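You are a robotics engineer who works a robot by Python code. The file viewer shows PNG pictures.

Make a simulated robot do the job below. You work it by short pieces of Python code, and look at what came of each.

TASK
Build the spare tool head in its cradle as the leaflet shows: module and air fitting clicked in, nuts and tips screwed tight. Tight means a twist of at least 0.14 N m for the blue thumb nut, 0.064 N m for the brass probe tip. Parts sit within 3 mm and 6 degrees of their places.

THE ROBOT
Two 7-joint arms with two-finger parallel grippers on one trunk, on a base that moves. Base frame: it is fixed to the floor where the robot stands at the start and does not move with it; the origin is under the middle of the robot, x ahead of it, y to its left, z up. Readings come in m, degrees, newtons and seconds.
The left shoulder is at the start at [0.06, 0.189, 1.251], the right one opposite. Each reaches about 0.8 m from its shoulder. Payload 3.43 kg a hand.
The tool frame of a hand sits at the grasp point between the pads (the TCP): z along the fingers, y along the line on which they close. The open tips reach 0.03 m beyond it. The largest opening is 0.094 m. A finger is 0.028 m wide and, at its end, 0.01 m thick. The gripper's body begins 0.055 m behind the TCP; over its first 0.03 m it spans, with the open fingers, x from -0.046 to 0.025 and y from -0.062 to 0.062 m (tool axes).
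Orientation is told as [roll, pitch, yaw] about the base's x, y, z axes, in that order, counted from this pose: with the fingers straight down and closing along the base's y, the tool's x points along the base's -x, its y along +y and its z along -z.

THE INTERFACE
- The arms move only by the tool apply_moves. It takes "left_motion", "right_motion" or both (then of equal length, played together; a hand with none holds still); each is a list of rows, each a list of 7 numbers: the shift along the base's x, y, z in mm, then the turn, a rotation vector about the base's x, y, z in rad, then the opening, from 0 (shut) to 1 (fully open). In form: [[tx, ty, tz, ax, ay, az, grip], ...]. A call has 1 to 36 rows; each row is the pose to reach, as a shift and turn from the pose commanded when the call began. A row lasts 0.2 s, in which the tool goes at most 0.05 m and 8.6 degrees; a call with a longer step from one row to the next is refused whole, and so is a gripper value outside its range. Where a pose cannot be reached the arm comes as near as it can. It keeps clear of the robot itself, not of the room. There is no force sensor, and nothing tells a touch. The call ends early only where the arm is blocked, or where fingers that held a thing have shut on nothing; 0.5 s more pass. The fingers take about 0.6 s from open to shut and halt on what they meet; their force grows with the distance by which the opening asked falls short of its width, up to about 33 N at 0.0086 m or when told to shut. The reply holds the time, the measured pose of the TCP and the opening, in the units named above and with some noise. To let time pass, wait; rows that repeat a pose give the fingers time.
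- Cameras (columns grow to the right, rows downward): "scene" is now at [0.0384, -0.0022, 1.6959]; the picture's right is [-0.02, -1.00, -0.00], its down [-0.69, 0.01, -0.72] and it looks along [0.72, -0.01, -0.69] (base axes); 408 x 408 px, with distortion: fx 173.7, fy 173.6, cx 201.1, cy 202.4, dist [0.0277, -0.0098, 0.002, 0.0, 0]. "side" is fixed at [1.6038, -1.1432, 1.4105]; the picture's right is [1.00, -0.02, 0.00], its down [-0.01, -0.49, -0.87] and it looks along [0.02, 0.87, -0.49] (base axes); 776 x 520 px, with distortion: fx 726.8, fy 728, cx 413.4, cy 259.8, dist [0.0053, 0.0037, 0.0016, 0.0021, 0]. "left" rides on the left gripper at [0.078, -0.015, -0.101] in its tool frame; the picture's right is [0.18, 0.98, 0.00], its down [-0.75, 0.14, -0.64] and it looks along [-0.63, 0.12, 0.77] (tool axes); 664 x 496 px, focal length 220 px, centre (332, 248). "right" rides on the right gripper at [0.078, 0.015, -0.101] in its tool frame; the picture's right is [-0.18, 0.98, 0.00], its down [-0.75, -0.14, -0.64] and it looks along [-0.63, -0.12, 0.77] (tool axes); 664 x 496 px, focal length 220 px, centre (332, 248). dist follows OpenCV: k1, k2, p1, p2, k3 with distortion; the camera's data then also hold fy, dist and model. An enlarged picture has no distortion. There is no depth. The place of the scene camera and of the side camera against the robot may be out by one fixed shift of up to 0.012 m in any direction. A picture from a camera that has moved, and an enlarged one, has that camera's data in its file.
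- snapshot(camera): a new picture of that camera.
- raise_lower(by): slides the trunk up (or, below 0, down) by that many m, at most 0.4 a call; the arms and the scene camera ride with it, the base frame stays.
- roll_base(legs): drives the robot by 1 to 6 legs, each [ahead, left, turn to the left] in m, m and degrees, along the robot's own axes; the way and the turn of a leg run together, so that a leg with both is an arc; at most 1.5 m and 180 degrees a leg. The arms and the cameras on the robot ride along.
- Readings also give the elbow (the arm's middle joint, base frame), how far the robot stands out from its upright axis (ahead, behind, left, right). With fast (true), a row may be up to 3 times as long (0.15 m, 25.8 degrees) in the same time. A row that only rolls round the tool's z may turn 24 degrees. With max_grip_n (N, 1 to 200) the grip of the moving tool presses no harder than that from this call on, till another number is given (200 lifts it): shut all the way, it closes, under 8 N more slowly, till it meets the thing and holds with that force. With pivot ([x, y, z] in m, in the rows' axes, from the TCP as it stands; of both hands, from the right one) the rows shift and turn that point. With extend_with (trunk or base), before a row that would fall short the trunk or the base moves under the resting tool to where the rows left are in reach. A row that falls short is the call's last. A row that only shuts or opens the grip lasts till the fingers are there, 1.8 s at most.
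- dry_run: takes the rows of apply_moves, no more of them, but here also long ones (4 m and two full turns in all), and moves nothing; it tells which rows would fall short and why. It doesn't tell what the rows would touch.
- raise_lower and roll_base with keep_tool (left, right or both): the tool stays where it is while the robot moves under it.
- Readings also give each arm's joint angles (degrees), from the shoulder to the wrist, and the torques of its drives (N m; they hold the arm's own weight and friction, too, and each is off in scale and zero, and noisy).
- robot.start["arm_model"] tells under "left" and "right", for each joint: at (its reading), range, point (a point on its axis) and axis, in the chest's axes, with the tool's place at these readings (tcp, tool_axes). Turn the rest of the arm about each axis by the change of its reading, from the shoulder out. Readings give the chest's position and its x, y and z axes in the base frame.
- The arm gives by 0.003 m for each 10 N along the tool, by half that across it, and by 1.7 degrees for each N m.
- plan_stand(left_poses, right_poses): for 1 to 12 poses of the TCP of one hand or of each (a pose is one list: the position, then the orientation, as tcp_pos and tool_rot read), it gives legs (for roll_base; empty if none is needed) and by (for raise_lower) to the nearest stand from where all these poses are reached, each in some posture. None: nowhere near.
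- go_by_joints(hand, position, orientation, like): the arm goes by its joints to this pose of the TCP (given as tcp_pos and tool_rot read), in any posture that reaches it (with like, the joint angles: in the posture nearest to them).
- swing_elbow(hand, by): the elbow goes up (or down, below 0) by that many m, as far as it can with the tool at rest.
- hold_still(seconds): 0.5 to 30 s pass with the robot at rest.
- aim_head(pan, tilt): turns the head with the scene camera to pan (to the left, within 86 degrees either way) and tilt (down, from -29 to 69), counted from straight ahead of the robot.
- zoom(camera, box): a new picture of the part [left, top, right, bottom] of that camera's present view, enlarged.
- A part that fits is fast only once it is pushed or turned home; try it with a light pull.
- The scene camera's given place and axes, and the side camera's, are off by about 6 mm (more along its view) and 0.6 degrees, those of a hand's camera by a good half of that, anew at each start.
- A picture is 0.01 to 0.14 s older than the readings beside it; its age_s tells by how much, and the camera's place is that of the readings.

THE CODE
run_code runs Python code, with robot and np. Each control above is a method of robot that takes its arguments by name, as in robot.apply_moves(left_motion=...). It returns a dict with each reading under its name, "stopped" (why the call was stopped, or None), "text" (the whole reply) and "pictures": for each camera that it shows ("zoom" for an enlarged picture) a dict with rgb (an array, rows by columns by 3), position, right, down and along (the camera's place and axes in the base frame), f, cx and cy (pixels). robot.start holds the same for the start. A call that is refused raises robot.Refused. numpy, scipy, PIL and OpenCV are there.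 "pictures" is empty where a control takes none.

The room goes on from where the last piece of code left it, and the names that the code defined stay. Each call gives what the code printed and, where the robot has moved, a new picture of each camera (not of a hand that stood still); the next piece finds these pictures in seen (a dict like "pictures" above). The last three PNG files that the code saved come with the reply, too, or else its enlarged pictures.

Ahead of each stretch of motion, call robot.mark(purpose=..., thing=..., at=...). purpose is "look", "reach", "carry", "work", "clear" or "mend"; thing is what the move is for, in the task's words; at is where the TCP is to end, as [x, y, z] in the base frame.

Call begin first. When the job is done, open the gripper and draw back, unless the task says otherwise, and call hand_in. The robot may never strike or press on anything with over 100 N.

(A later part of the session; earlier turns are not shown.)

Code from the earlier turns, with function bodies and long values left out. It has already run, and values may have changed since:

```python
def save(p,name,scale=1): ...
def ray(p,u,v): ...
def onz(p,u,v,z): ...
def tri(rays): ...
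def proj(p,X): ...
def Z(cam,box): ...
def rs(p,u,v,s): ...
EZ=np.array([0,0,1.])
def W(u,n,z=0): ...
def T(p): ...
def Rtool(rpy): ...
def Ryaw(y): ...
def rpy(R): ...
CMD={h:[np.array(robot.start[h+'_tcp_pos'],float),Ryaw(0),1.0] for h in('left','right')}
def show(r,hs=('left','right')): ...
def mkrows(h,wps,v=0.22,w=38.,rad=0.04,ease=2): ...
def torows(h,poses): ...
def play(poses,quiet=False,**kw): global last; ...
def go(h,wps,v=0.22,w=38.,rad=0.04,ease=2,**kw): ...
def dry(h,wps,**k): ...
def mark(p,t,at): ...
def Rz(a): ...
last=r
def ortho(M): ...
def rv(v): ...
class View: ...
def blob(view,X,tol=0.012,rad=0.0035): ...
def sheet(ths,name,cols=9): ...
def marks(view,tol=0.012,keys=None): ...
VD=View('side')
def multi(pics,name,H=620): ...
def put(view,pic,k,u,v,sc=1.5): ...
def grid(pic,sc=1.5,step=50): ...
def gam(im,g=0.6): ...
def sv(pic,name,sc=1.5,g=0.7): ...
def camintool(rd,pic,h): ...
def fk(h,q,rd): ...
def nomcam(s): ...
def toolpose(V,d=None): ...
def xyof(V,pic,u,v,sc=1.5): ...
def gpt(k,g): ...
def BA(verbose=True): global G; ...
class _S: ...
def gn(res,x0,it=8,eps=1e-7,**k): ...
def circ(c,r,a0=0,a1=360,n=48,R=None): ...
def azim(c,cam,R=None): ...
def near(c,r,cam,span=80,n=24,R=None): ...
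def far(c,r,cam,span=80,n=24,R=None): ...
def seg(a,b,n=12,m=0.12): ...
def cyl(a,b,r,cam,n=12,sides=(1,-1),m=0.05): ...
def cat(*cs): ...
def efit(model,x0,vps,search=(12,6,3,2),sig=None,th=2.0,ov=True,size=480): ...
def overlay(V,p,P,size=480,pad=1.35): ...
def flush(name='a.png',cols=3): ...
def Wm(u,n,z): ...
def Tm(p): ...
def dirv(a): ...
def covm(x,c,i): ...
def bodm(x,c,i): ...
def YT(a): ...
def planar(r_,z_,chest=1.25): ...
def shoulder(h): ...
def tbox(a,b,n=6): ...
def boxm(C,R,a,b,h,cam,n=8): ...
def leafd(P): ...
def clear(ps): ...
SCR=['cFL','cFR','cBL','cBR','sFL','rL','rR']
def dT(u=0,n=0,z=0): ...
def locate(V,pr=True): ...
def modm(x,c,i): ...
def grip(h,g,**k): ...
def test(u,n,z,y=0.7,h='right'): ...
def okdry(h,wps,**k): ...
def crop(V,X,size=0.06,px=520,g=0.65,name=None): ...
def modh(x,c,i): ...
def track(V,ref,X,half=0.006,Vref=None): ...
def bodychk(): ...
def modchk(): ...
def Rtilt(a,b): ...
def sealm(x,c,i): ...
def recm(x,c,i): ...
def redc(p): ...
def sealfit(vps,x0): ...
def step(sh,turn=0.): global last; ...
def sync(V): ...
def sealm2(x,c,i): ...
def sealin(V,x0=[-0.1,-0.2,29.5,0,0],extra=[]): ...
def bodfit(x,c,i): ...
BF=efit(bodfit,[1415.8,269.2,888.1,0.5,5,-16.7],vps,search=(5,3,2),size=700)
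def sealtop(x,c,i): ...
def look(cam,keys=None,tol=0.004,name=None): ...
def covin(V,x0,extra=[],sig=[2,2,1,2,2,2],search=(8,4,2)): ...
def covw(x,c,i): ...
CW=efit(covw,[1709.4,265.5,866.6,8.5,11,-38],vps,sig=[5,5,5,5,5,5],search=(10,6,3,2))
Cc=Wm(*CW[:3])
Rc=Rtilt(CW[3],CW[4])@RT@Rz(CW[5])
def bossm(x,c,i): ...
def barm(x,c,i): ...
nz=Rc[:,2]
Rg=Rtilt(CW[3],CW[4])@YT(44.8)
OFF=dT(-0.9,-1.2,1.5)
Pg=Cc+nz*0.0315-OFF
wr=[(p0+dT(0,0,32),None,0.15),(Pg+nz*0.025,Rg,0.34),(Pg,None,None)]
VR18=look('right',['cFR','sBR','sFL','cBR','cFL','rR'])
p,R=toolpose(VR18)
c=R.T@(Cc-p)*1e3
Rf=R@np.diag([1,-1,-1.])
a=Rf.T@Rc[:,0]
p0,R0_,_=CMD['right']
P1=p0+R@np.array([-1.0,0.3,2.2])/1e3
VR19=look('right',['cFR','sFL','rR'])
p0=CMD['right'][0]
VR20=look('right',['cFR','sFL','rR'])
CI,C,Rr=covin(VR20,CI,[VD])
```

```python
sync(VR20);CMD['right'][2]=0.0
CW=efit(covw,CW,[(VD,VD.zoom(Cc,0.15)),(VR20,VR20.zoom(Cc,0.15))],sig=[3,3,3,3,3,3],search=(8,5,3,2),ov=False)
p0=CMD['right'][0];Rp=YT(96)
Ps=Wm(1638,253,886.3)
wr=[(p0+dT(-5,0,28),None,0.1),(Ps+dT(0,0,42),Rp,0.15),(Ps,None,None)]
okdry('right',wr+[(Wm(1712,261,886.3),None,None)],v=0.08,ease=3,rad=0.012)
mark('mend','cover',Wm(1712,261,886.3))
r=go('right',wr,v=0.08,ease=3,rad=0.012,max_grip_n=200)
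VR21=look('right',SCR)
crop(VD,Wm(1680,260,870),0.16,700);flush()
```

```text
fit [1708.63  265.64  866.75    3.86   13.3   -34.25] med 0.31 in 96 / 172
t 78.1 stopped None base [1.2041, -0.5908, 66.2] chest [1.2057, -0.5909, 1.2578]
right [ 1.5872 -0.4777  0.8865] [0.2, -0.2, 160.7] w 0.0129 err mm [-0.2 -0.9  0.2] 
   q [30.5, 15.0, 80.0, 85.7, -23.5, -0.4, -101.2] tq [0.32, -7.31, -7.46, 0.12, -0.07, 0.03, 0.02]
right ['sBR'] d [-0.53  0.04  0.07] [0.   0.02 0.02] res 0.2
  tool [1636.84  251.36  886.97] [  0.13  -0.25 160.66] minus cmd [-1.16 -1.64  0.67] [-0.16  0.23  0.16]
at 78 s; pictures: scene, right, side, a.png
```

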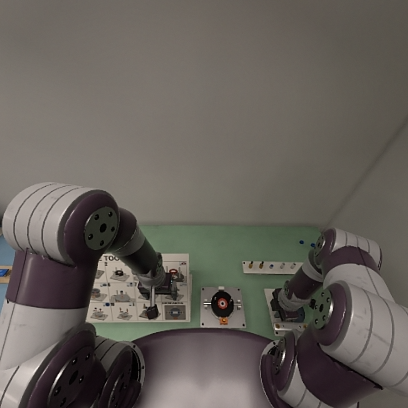

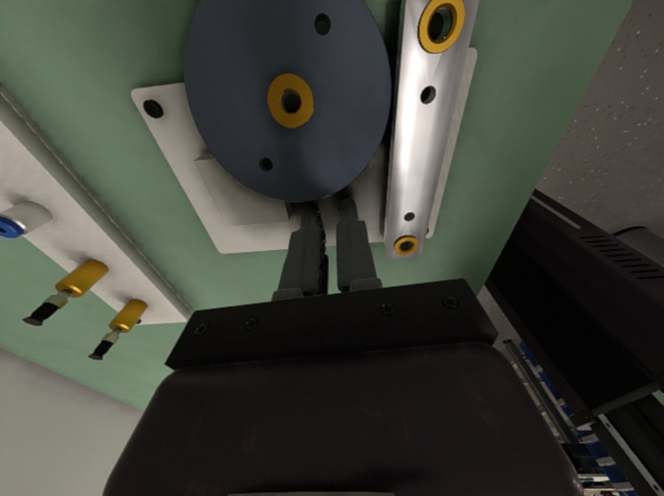

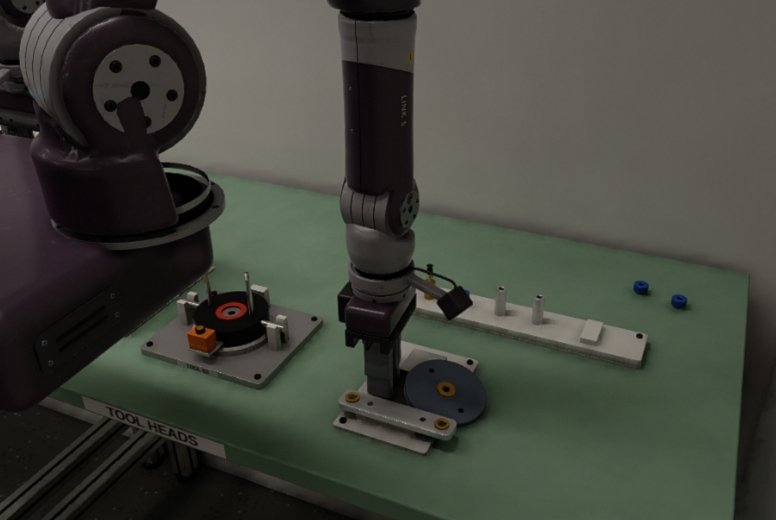

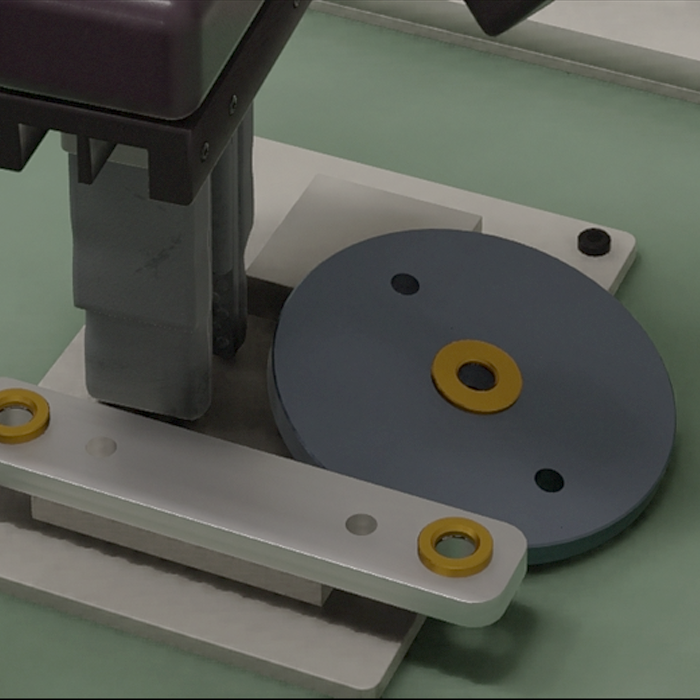

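```python
for k,X in(('tip1',Wm(1564,439,885)),('tip2',Wm(1614,440,885)),('fit',Wm(1664,440.5,873))):VR21.zoom(X,0.07,k)
r=go('right',[(Wm(1712.5,262,886.0),None,None)],v=0.025,ease=1)
VR22=look('right',SCR)
crop(VD,Wm(1745,265,860),0.18,700);flush()
```

```text
t 81.9 stopped None base [1.2041, -0.5908, 66.2] chest [1.2061, -0.5909, 1.2578]
right [ 1.6575 -0.502   0.8865] [0.2, -0.2, 160.7] w 0.0129 err mm [-1.  -1.2  0.5] 
   q [43.2, 33.0, 54.8, 92.7, -31.3, -0.3, -106.0] tq [0.96, -9.25, -7.65, 0.03, -0.13, 0.09, -0.01]
right ['sBR'] d [-1.04 -1.08 -0.01] [-0.05  0.05  0.06] res 0.5
  tool [1711.65  262.07  885.59] [  0.17  -0.32 160.61] minus cmd [-0.85  0.07 -0.41] [-0.2   0.31  0.11]
at 82 s; pictures: scene, right, side, a.png
```

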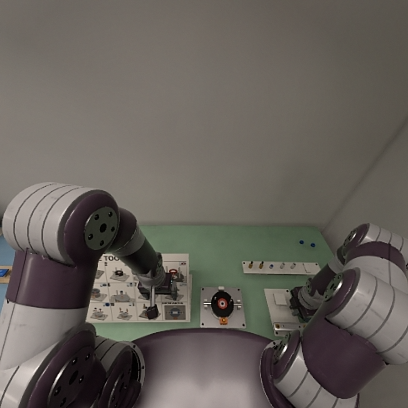

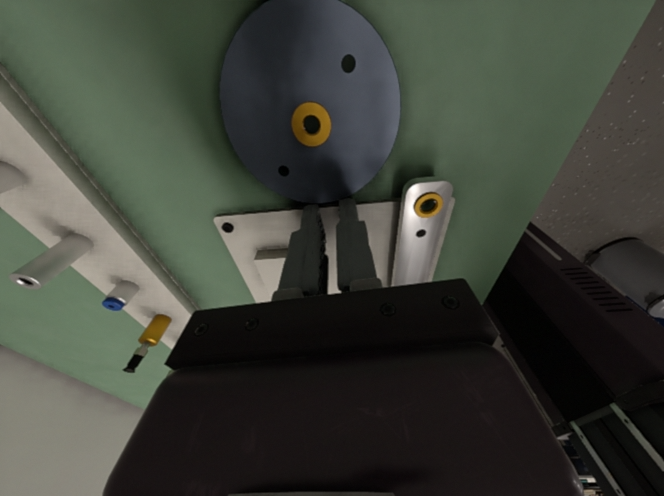

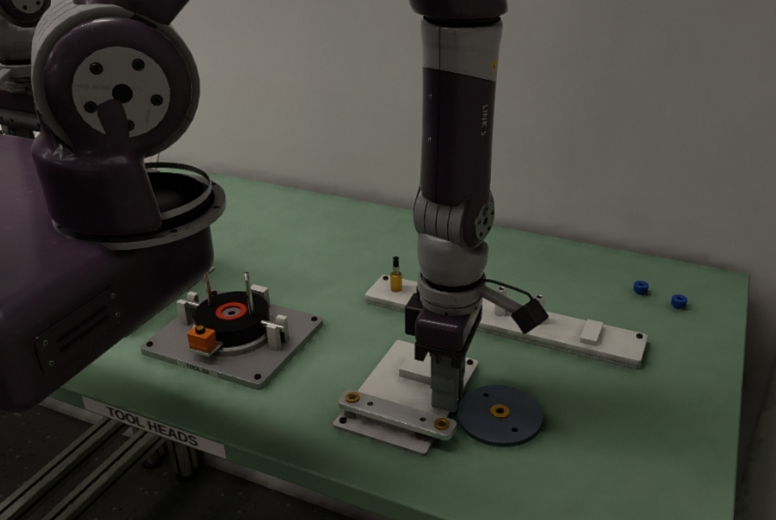

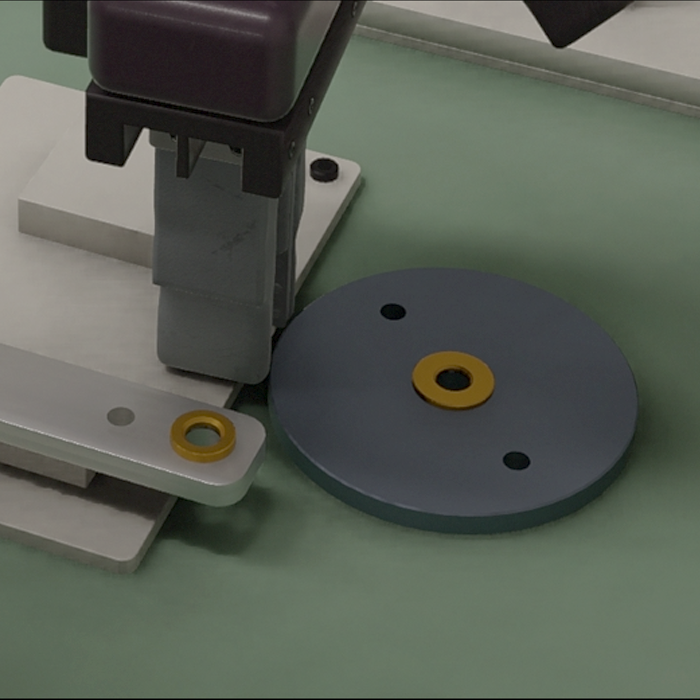

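```python
h1=VD.onz(VD.pics['crop'],393,311,0.8561);h2=VD.onz(VD.pics['crop'],516.5,460.5,0.8561);d=T(h2-h1)
X=(h1+h2)/2
CW=efit(covw,[*Tm(X),0,0,np.degrees(np.arctan2(d[1],d[0]))],[(VD,VD.zoom(X,0.13)),(VR22,VR22.zoom(X,0.15))],sig=[3,3,3,3,3,3],search=(8,5,3,2));flush('b.png')
Cc=Wm(*CW[:3]);Rg=YT(94);OFF=dT(-0.9,-1.0,0.4)
Pg=Wm(CW[0],CW[1],849.2+31.8)+Rg[:,0]*0.032-OFF
p0=CMD['right'][0]
wr=[(p0+dT(-1,0,45),None,0.15),(Pg+dT(0,0,48),Rg,1.0),(Pg,None,None)]
okdry('right',wr+[(Pg-Rg[:,0]*0.035,None,None)],v=0.1,ease=3,rad=0.015)
mark('mend','cover',Pg-Rg[:,0]*0.032)
r=go('right',wr,v=0.1,ease=3,rad=0.015)
VR23=look('right',SCR);p,R=toolpose(VR23);c=R.T@(Cc-p)*1e3;print(c)
CI,C,Rr=covin(VR23,[*c,0,0,CW[5]-4],[VD]);flush()
```

```text
fit [1772.04  267.68  856.27   -0.     -0.02  -41.32] med 0.28 in 131 / 172
t 84.9 stopped None base [1.2041, -0.5908, 66.2] chest [1.2083, -0.5911, 1.2579]
right [ 1.7464 -0.5335  0.8813] [0.0, -0.2, 158.5] w 0.0942 err mm [ 0.7 -1.   0.7] 
   q [53.7, 69.1, -5.8, 114.4, 2.0, 2.5, -147.8] tq [1.2, -11.73, -7.66, 0.23, -0.04, 0.01, 0.0]
right [] d [0. 0. 0.] [0. 0. 0.] res None
  tool [1804.58  268.2   880.16] [  0.09  -0.28 158.52] minus cmd [-0.29 -2.71 -0.44] [-0.11  0.27  0.02]
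[-32.3746  -1.7942  24.0442]
fit [-31.76   0.02  22.41   0.12  -0.61 -45.07] med 0.52 in 83 / 160
world [1772.8   265.92  857.91] yaw -41.06 normal [-0.0057 -0.001   1.    ]
at 85 s; pictures: scene, right, side, b.png, a.png
```

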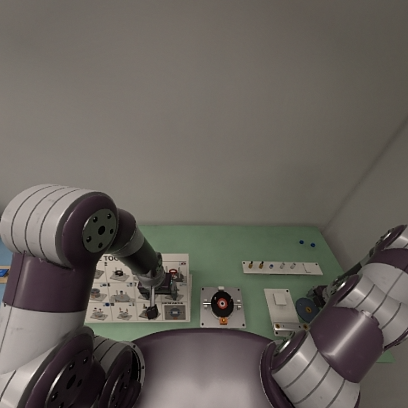

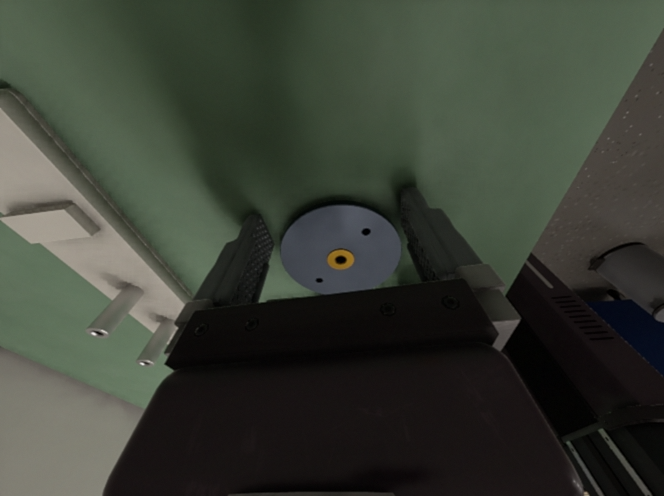

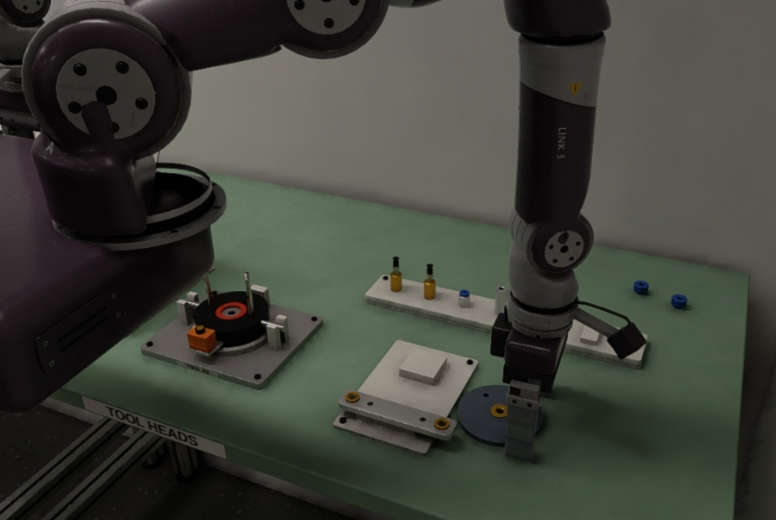

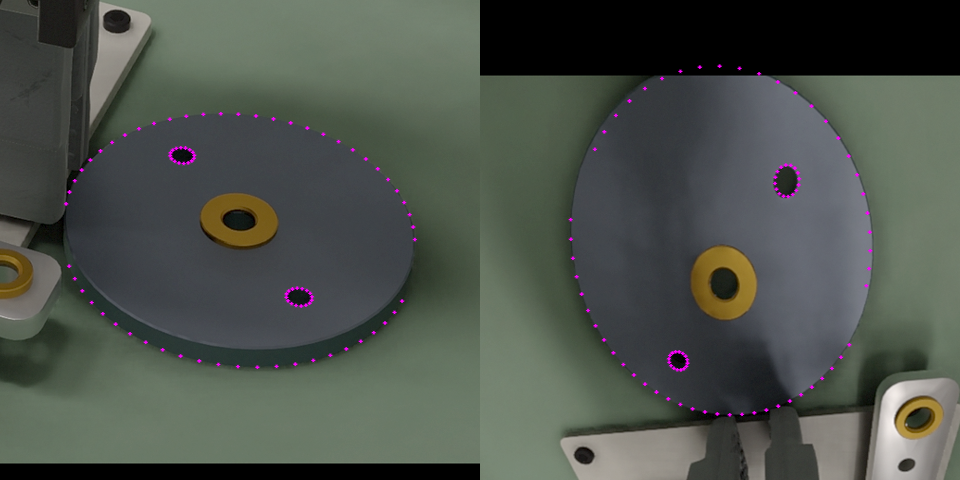

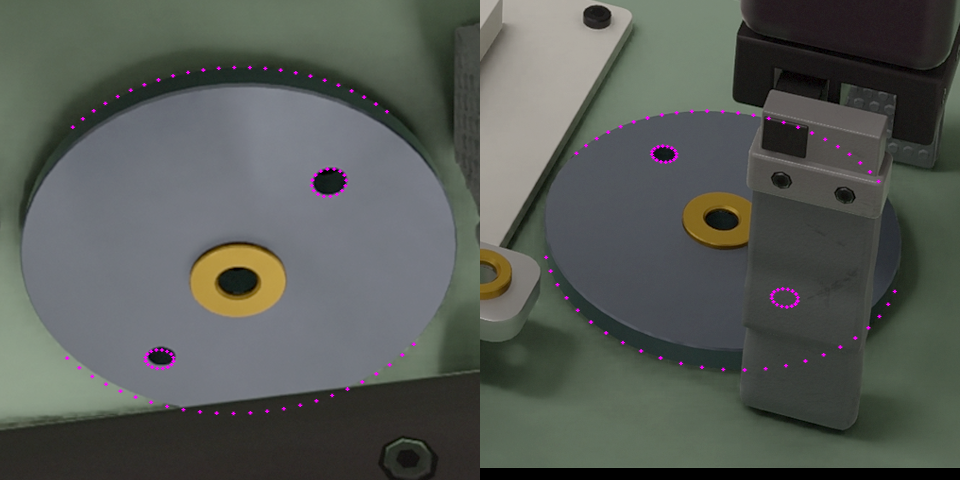

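```python
def covhand(V,x0,sig=[3,3,1,.1,.1,2]):
    p,R=toolpose(V);Rf=R@np.diag([1,-1,-1.])
    def pose(x):return p+R@x[:3]/1e3,Rf@rv(np.radians([x[3],x[4],0]))@Rz(x[5])
    def m0(x,c):
        C,Rr=pose(x);nz=Rr[:,2];d=Rr[:,0]*0.031
        return cat(far(C-nz*0.0005,0.04691,c,112,60,Rr),near(C-nz*0.00664,0.04691,c,55,24,Rr),circ(C+d,0.00334,n=16,R=Rr),circ(C-d,0.00334,n=16,R=Rr))
    x0=np.array(x0,float);P=m0(x0,V.pose()[0])[0];uv=V.px(V.base,P);k=uv[:,1]<312-(uv[:,0]-192)*0.121-1.5
    x=efit(lambda x,c,i:[a[k] for a in m0(x,c)],x0,[(V,V.zoom(pose(x0)[0],0.13))],sig=sig,search=(8,4,2));C,Rr=pose(x)
    print('world',Tm(C),'yaw',np.degrees(np.arctan2(*T(Rr[:,0])[1::-1])).round(2));return x
Rf=R@np.diag([1,-1,-1.]);zz=Rf.T@EZ;t0_=np.degrees([-zz[1],zz[0]])
CI=covhand(VR23,[-32,0,23.5,*t0_,-45.2]);print('tool from cover',Tm(Cc-R@CI[:3]/1e3));flush()
```

```text
fit [-33.04   0.15  24.53   0.14  -0.25 -45.39] med 0.44 in 94 / 102
world [1771.51  265.69  855.79] yaw -41.37
tool from cover [1805.11  270.19  880.64]
at 85 s; pictures: a.png
```

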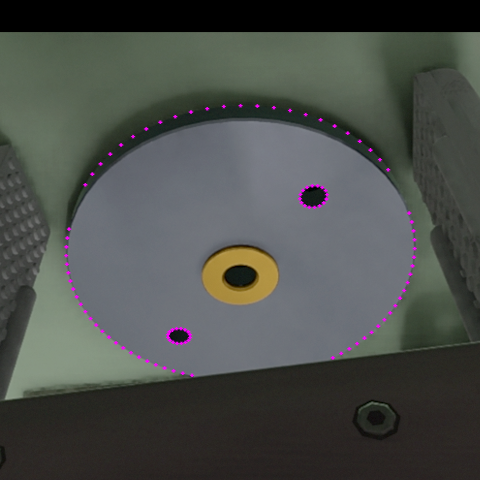

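```python
p0=CMD['right'][0];ex=R[:,0]*[1,1,0]
r=go('right',[(p0-ex*0.0235+R[:,1]*0.0001+dT(0,0,0.1),None,None)],v=0.015,ease=1)
VR24=look('right',SCR)
CI=covhand(VR24,[-11,0,24.5,*t0_,-45.2])
CW2=efit(covw,[CW[0]-1.5,*CW[1:]],[(VD,VD.zoom(Cc,0.13))],sig=[3,3,.01,.01,.01,3],search=(14,8,5,3,2));flush()
```

```text
t 87.0 stopped None base [1.2041, -0.5908, 66.2] chest [1.2083, -0.591, 1.2579]
right [ 1.7244 -0.5236  0.8817] [0.1, -0.1, 158.5] w 0.0942 err mm [0.6 0.4 1. ] 
   q [51.2, 67.2, -3.0, 117.3, 1.3, -1.4, -144.5] tq [0.42, -10.89, -7.55, 0.31, -0.19, -0.01, 0.03]
right [] d [0. 0. 0.] [0. 0. 0.] res None
  tool [1782.03  268.38  880.12] [  0.08  -0.03 158.5 ] minus cmd [ 0.6  -0.79 -0.58] [-0.08  0.02  0.  ]
fit [-10.96  -0.12  24.75   0.04  -0.3  -46.55] med 0.42 in 77 / 116
world [1771.07  267.7   855.37] yaw -42.55
fit [1771.54  268.21  856.27   -0.     -0.02  -41.75] med 0.22 in 51 / 86
at 87 s; pictures: scene, right, side, a.png
```

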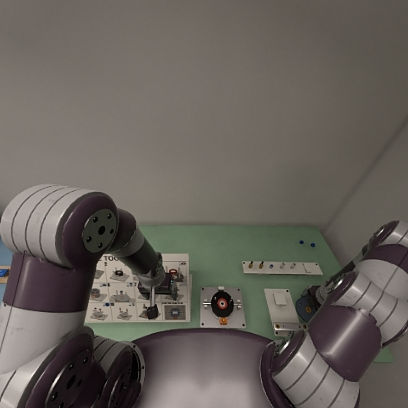

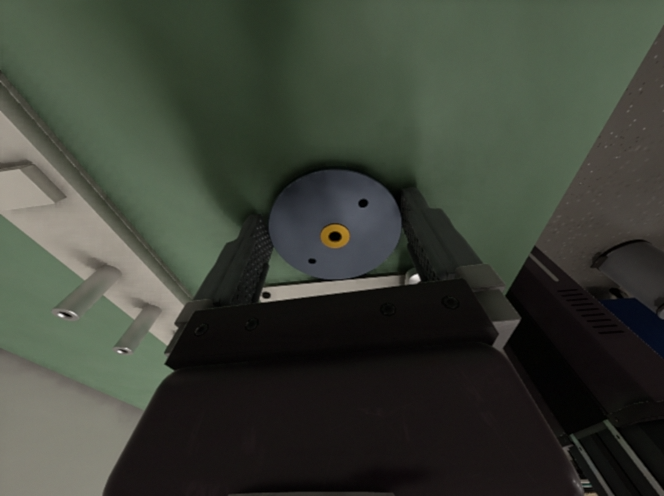

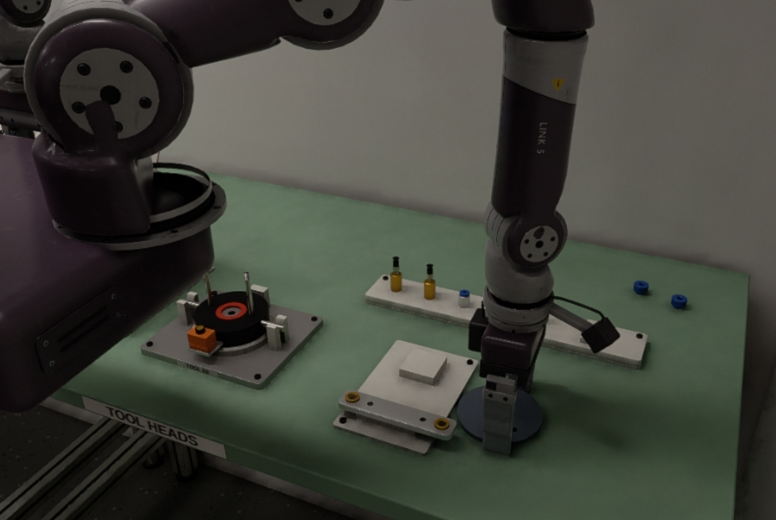

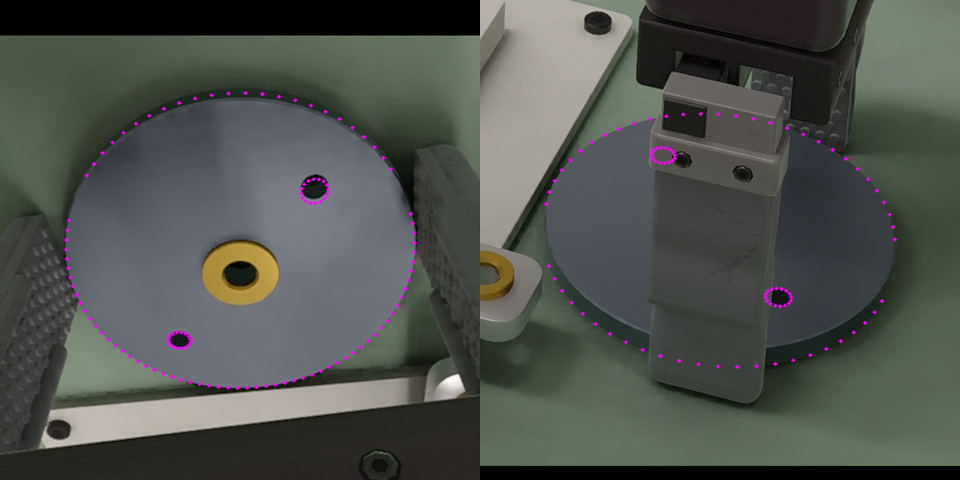

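```python
p0,R0_,_=CMD['right']
ps=mkrows('right',[(p0-ex*0.0105,None,None)],v=0.015,ease=1)
r=play({'right':ps})
VR25=look('right',SCR);CI=covhand(VR25,[-1.5,0,24.7,*t0_,-45.9])
if abs(CI[0])<7:
    grip('right',0.0,max_grip_n=22)
    VR25=look('right',SCR);CI=covhand(VR25,CI)
    if last['right_grip_width']>0.09:
        mark('carry','cover',Wm(BF[0],BF[1],923.5))
        r=go('right',[(CMD['right'][0]+dT(2,0,14),None,None)],v=0.03,ease=1)
        VR26=look('right',SCR);CI=covhand(VR26,CI,sig=[3,3,1,3,3,2]);crop(VD,Cc,0.15,480)
flush('a.png',2)
```

```text
t 88.3 stopped None base [1.2041, -0.5908, 66.2] chest [1.2083, -0.591, 1.2579]
right [ 1.7147 -0.5212  0.8805] [0.0, -0.2, 158.5] w 0.0942 err mm [ 0.7 -1.1 -0.2] 
   q [50.3, 66.6, -2.2, 118.7, -1.9, -3.0, -140.4] tq [0.38, -10.75, -7.33, 0.49, -0.19, 0.0, 0.02]
right [] d [0. 0. 0.] [0. 0. 0.] res None
  tool [1771.88  266.48  879.58] [ -0.03  -0.12 158.5 ] minus cmd [ 0.93 -1.96 -1.12] [ 0.02  0.13 -0.  ]
fit [ -0.55  -0.64  24.81   0.05  -0.26 -46.27] med 0.3 in 81 / 116
world [1771.23  267.09  854.77] yaw -42.27
t 88.9 stopped None base [1.2041, -0.5908, 66.2] chest [1.2082, -0.5909, 1.2579]
right [ 1.7147 -0.5209  0.8804] [0.0, -0.2, 158.5] w 0.093 err mm [ 0.7 -0.8 -0.3] 
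   q [50.3, 66.7, -2.3, 118.6, -2.4, -2.9, -139.9] tq [1.17, -10.97, -6.97, 0.62, -0.06, 0.07, 0.03]
right [] d [0. 0. 0.] [0. 0. 0.] res None
  tool [1771.76  266.76  879.44] [ -0.    -0.18 158.48] minus cmd [ 0.8  -1.67 -1.26] [-0.01  0.18 -0.02]
fit [  0.02  -0.25  24.39   0.07  -0.11 -45.95] med 0.42 in 88 / 116
world [1771.69  267.01  855.05] yaw -41.97
t 90.0 stopped None base [1.2041, -0.5908, 66.2] chest [1.2084, -0.591, 1.2579]
right [ 1.7173 -0.5216  0.895 ] [0.1, -0.3, 158.5] w 0.093 err mm [ 1.5 -0.6  0.3] 
   q [50.5, 64.2, -2.6, 120.1, -3.1, -1.4, -139.5] tq [0.56, -10.77, -7.78, 0.06, -0.06, 0.08, 0.02]
right [] d [0. 0. 0.] [0. 0. 0.] res None
  tool [1774.53  266.87  893.56] [  0.14  -0.22 158.47] minus cmd [ 1.57 -1.56 -1.14] [-0.15  0.21 -0.03]
fit [ -0.52  -0.42  24.44  -0.33  -0.94 -46.14] med 0.28 in 81 / 116
world [1773.89  267.19  869.12] yaw -42.17
at 90 s; pictures: scene, right, side, a.png
```

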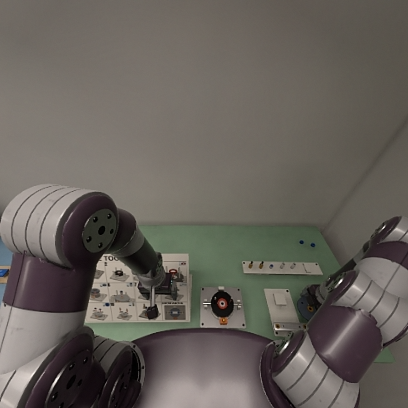

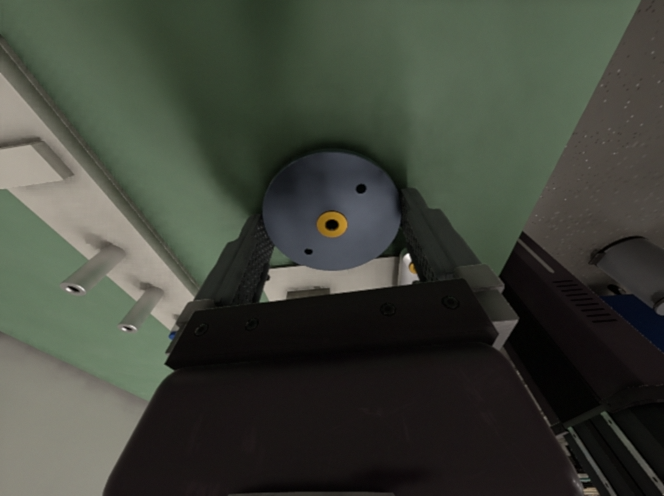

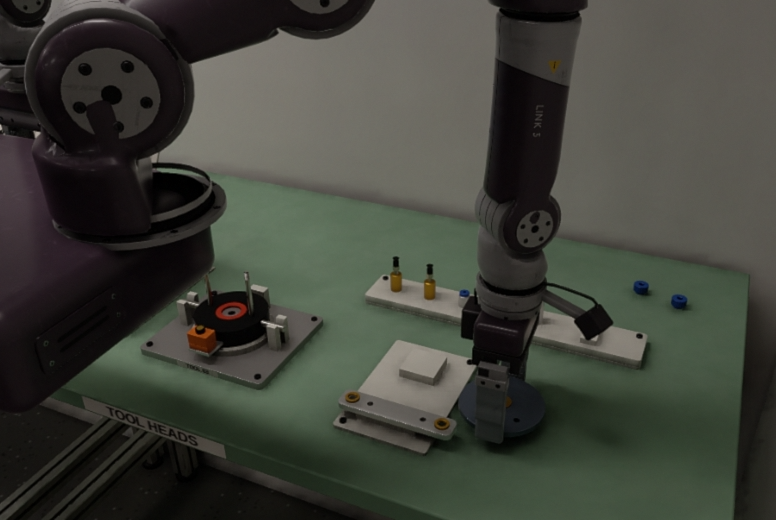

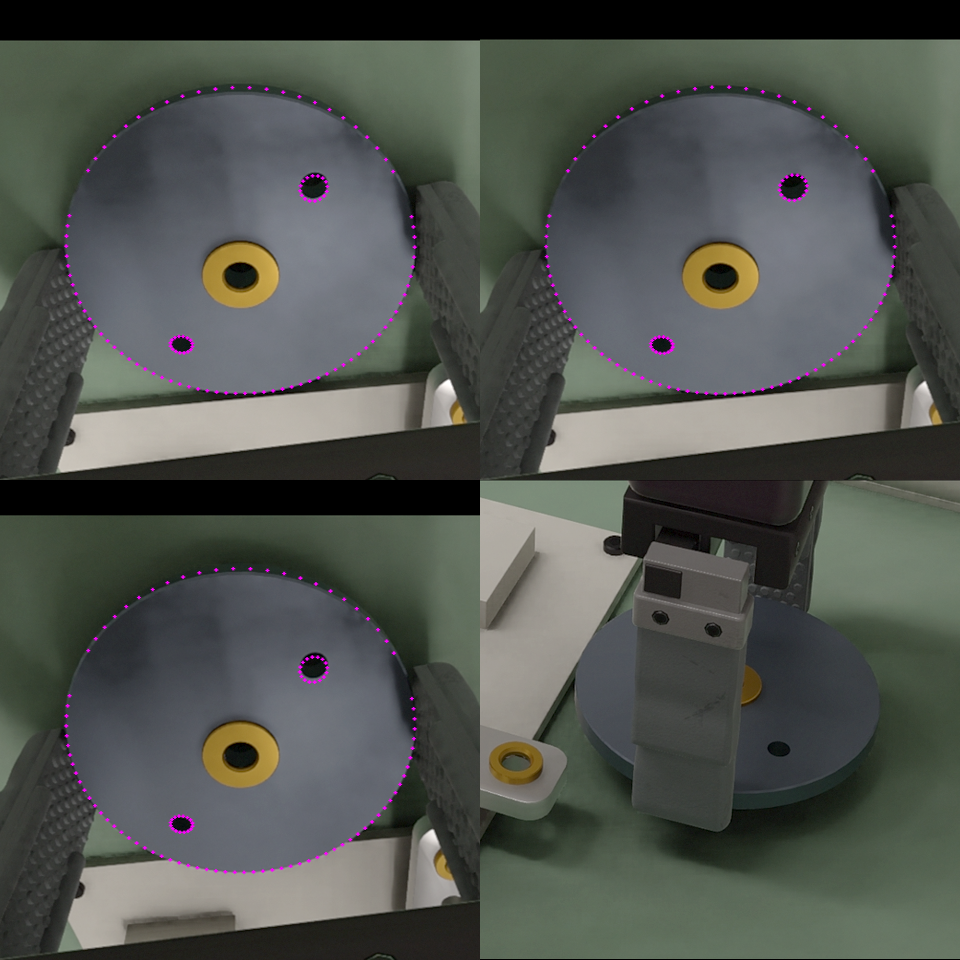

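```python
VL26=look('left',SCR[:4])
def studm(x,c,i):
    L=[]
    for k in(0,2):
        P=lambda z:Wm(x[k],x[k+1],z)
        L.append(cyl(P(x[6]),P(942),0.00293,c,14));L.append(near(P(x[4]-x[5]),0.00293,c,60,5));L.append(far(P(x[4]),0.0019,c,40,4))
    return cat(*L)
vps=[(V,V.zoom(Wm(1416,269,925),0.11,'st')) for V in(VD,VL26)]
ST=efit(studm,[1384.9,268.75,1446.9,269.6,955.7,11,897],vps,sig=[1,1,1,1,1,1,.001],search=(4,3,2),size=700);flush('b.png')
SM=Wm((ST[0]+ST[2])/2,(ST[1]+ST[3])/2,0);SY=np.degrees(np.arctan2(ST[3]-ST[1],ST[2]-ST[0]));print(Tm(SM),SY)
Rh=YT(90+SY+45.85);OFF=dT(-0.8,-0.8,0.3)
Ph=SM+EZ*0.9912-OFF
p0=CMD['right'][0]
wr=[(p0+dT(-10,0,55),None,None),(Wm(1600,290,1010),YT(118),None),(Ph+dT(0,0,28),Rh,None),(Ph,None,None)]
okdry('right',wr+[(Ph-dT(0,0,70),None,None)],v=0.12,ease=4,rad=0.03)
r=go('right',wr,v=0.12,ease=4,rad=0.03)
VL27=look('left',SCR[:4]);VR27=look('right',SCR)
p,R=toolpose(VR27);C=p+R@CI[:3]/1e3
for s in(-1,1):
    for V in(VR27,VL27,VD):crop(V,C+dirv(SY)*0.031*s,0.024,400,name='h%d'%s)
flush()
```

```text
left ['cFL', 'cFR', 'cBL', 'cBR'] d [-0.44 -0.79 -0.21] [-0.08  0.04 -0.03] res 0.5
  tool [1194.66  247.33 1056.29] [ 0.06  0.09 64.38] minus cmd [-0.65 -1.73  0.72] [0.07 0.03 0.02]
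fit [1384.97  268.69 1446.89  269.61  956.12   11.03  897.  ] med 0.28 in 121 / 148
[1415.93  269.15    0.  ] 0.8548034604971194
t 95.7 stopped None base [1.2041, -0.5908, 66.2] chest [1.2061, -0.5891, 1.258]
right [ 1.3947 -0.3662  0.992 ] [0.2, -0.3, -159.1] w 0.093 err mm [-0.2  0.1  1.1] 
   q [-25.2, 39.9, 4.4, 141.2, -0.4, -5.3, -108.9] tq [0.32, -8.97, -6.29, 0.6, -0.06, 0.04, 0.01]
left ['cFL', 'cFR', 'cBL'] d [0.04 0.85 0.32] [ 0.09 -0.03  0.05] res 0.4
  tool [1192.91  247.19 1055.82] [-0.06  0.06 64.38] minus cmd [-2.39 -1.87  0.25] [ 0.1  -0.09  0.02]
right ['cFR', 'cBL', 'cBR'] d [ 0.65 -0.13 -0.53] [-0.01 -0.08 -0.03] res 0.6
  tool [1416.55  270.24  990.21] [   0.25   -0.07 -159.11] minus cmd [-0.18  0.29 -0.69] [-0.23 -0.14 -0.32]
at 96 s; pictures: scene, right, side, b.png, a.png
```

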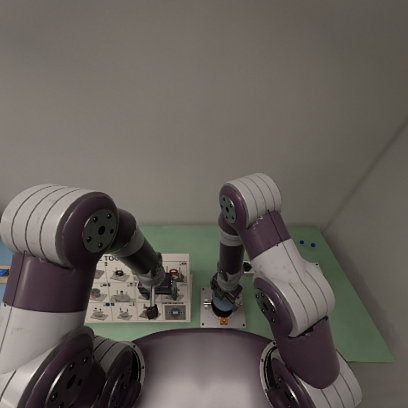

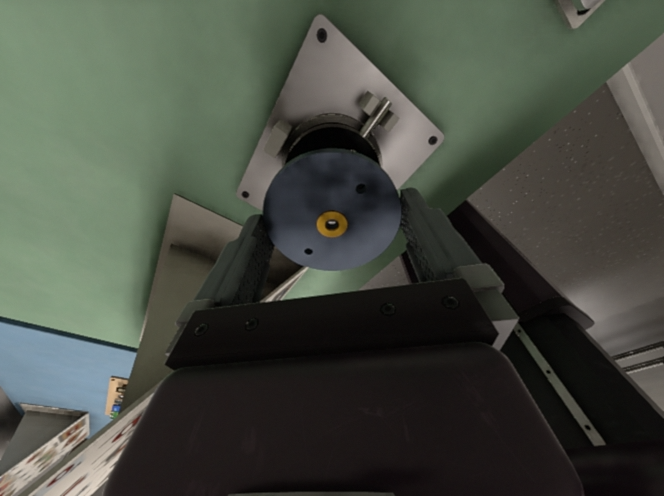

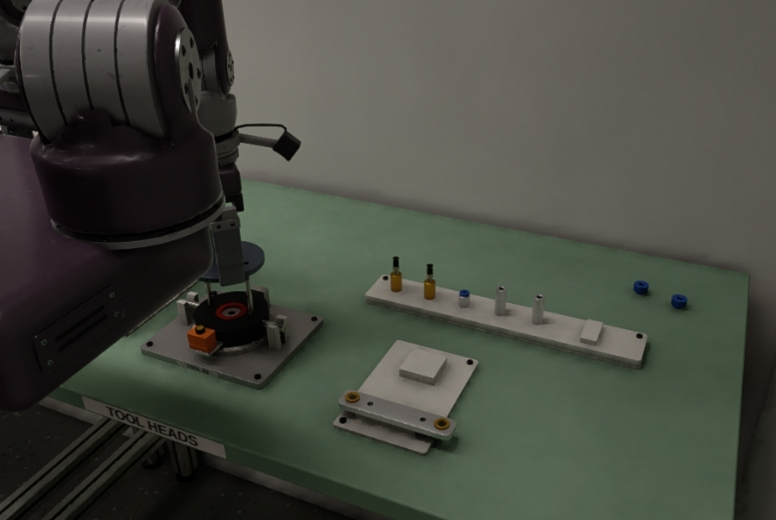

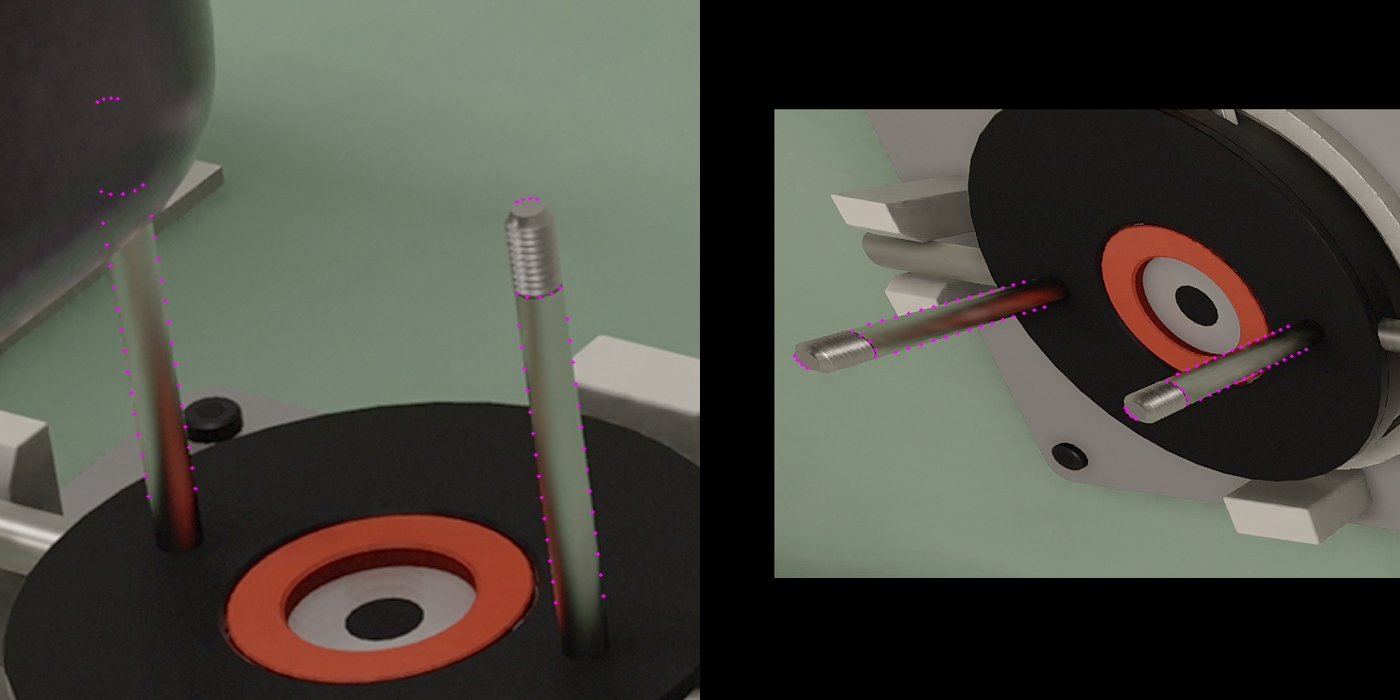

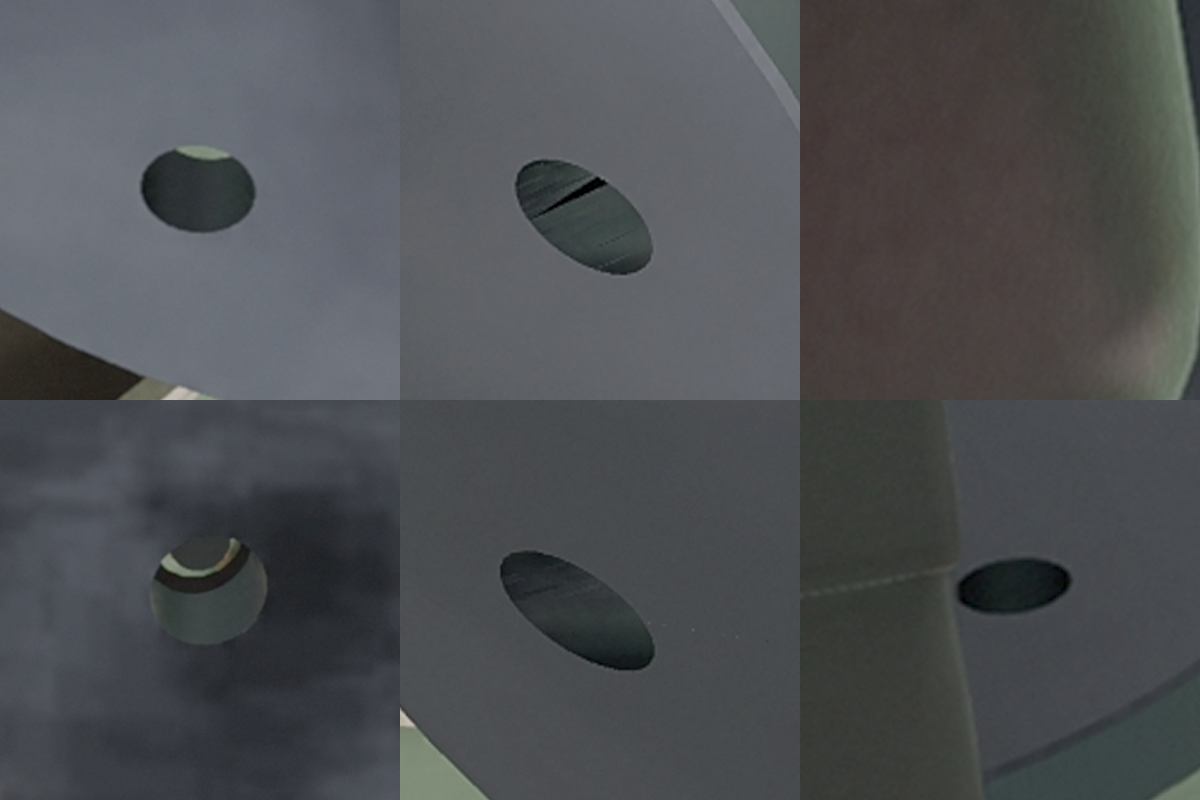

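```python
def cray(V,X,u,v,size,px):
    """ray through pixel (u,v) of a crop centred on X"""
    xy,z=V.nrm(X);return V.rayn(xy[0]+(np.array([u,v])-px/2)*size/px/z[0])
XL=C-dirv(SY)*0.031;XR=C+dirv(SY)*0.031
hl=tri([cray(VR27,XL,198.5,189,.024,400),cray(VL27,XL,184,217,.024,400)])
hr=tri([cray(VR27,XR,208.5,190.5,.024,400),cray(VL27,XR,177.5,210,.024,400),cray(VD,XR,214,186,.024,400)])
print(Tm(hl[0]),hl[1],Tm(hr[0]),hr[1])
X=(hl[0]+hr[0])/2
x=efit(covw,[*Tm(X),0,0,SY],[(V,V.zoom(X,0.14)) for V in(VR27,VL27,VD)],sig=[1,1,1,2,2,1],search=(4,3,2));flush()
```

```text
[1385.96  270.46  966.28] [0.00016328292606510158, 0.00016328292606506052] [1447.81  270.92  966.62] [0.00017682149276084303, 0.00015350626955470994, 9.566980235401347e-05]
fit [1416.92  270.81  966.42   -0.25   -0.3     0.48] med 0.44 in 167 / 258
at 96 s; pictures: a.png
```

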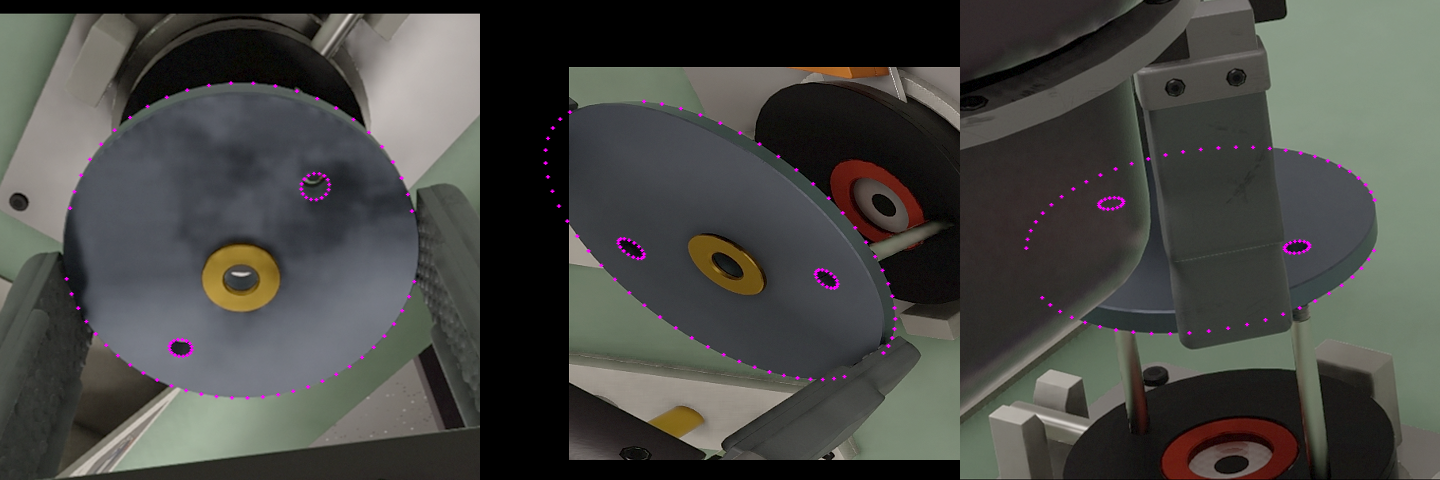

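```python
p0,R0_,_=CMD['right'];Rn=Rtilt(0.2,0.25)@Rz(0.38)@R0_
piv=(Rn-R0_)@np.array([0,0,0.028])
P1=p0+dT(-1.0,-1.6,0)-piv
r=go('right',[(P1+dT(0,0,-1.2),Rn,None),(P1+dT(0,0,-8),Rn,None)],v=0.008,rad=0.0005,ease=0)
VL28=look('left',SCR[:4]);VR28=look('right',SCR[:4])
X=Wm(1415.93,269.15,958.6)
x=efit(covw,[*Tm(X),0,0,SY],[(V,V.zoom(X,0.14)) for V in(VR28,VL28,VD)],sig=[1,1,2,2,2,1],search=(8,4,3,2));flush()
```

```text
t 97.3 stopped None base [1.2041, -0.5908, 66.2] chest [1.2053, -0.5897, 1.2544]
right [ 1.3927 -0.3688  0.9831] [-0.4, -0.1, -158.6] w 0.093 err mm [-0.7 -1.4  0.2] 
   q [-25.5, 40.2, 5.8, 141.1, -2.0, -7.5, -107.4] tq [0.97, -8.29, -5.73, 1.1, -0.18, 0.21, 0.0]
left ['cFL', 'cFR', 'cBL'] d [0.09 0.87 0.31] [ 0.1  -0.03  0.05] res 0.4
  tool [1192.95  247.19 1055.8 ] [-0.06  0.07 64.38] minus cmd [-2.36 -1.87  0.23] [ 0.09 -0.09  0.03]
right ['cFR', 'cBL', 'cBR'] d [-0.15 -0.69  0.18] [-0.06  0.01  0.02] res 0.3
  tool [1415.49  267.81  982.04] [  -0.33   -0.13 -158.61] minus cmd [-0.36 -0.44 -0.86] [-0.07  0.08 -0.19]
fit [1415.79  268.46  958.23    0.52    0.28    0.88] med 0.39 in 165 / 258
at 97 s; pictures: scene, right, side, a.png
```

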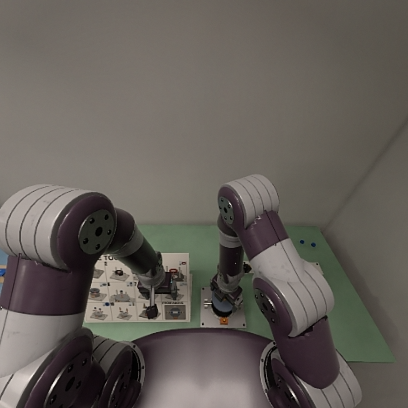

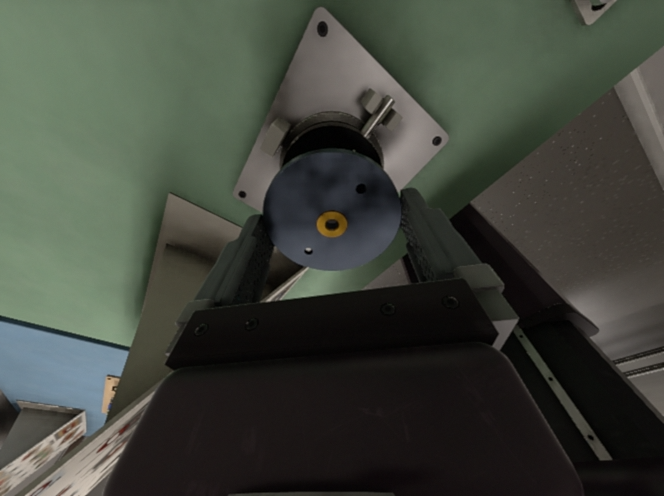

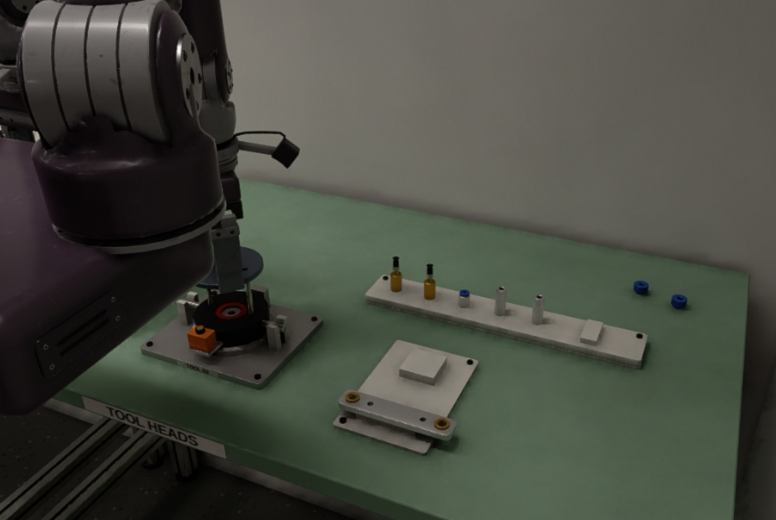

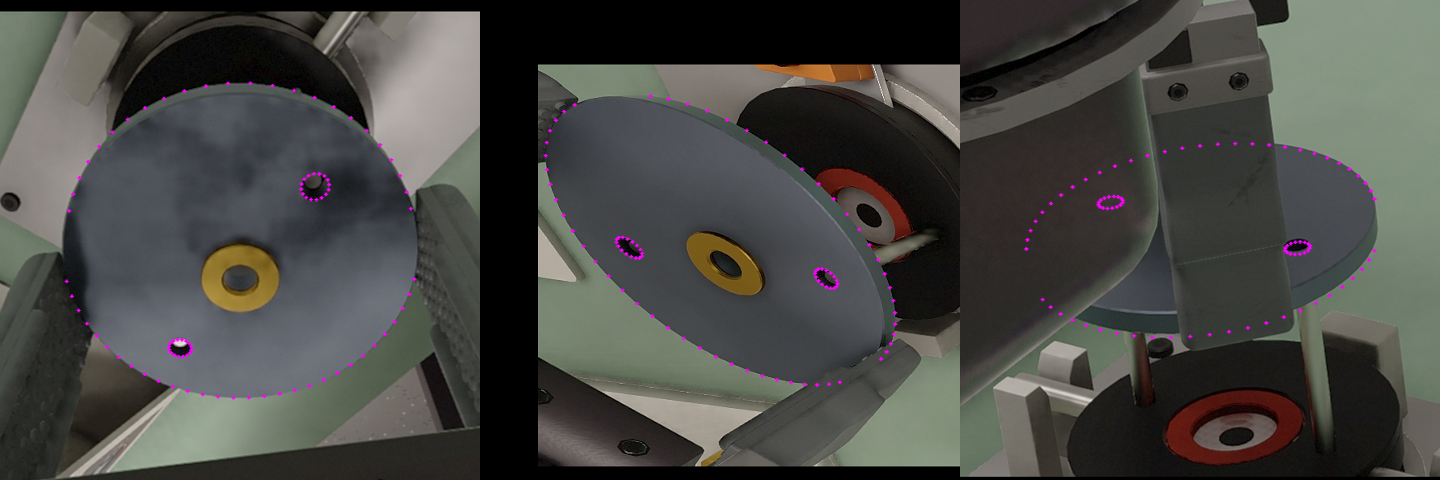

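```python
p0,R0_,_=CMD['right'];Rn=Rtilt(-0.3,-0.2)@R0_
piv=(Rn-R0_)@np.array([0,0,0.028]);P1=p0+dT(0.1,0.5,0)-piv
r=go('right',[(P1+dT(0,0,-6),Rn,None),(P1+dT(0,0,-59.4),Rn,None)],v=0.035,rad=0.002,ease=2)
VL29=look('left',SCR[:4]);VR29=look('right',SCR[:4])
X=Wm(1415.93,269.15,899)
CF=efit(covw,[*Tm(X),0,0,SY],[(V,V.zoom(X,0.14)) for V in(VR29,VL29,VD)],sig=[1,1,2,2,2,1],search=(8,4,3,2));flush()
```

```text
t 99.9 stopped None base [1.2041, -0.5908, 66.2] chest [1.2047, -0.5902, 1.2497]
right [ 1.3938 -0.3675  0.9251] [0.4, -0.1, -158.6] w 0.093 err mm [ 0.1 -0.7  1.6] 
   q [-25.6, 49.5, 11.7, 132.7, 0.1, -13.6, -109.5] tq [0.04, -9.67, -6.17, 1.3, -0.01, -0.04, -0.03]
left ['cFL', 'cFR', 'cBL'] d [0.03 0.88 0.32] [ 0.1  -0.03  0.05] res 0.4
  tool [1192.89  247.22 1055.82] [-0.06  0.06 64.38] minus cmd [-2.41 -1.85  0.25] [ 0.1  -0.09  0.03]
right ['cFL', 'cFR', 'cBL', 'cBR'] d [-0.98  0.47 -1.33] [ 0.02  0.03 -0.03] res 0.9
  tool [1415.81  268.8   923.07] [   0.39   -0.07 -158.6 ] minus cmd [-0.05 -0.1  -0.43] [-0.22 -0.29 -0.18]
fit [1416.29  269.32  900.68    0.11   -0.59    0.87] med 0.27 in 194 / 258
at 100 s; pictures: scene, right, side, a.png
```

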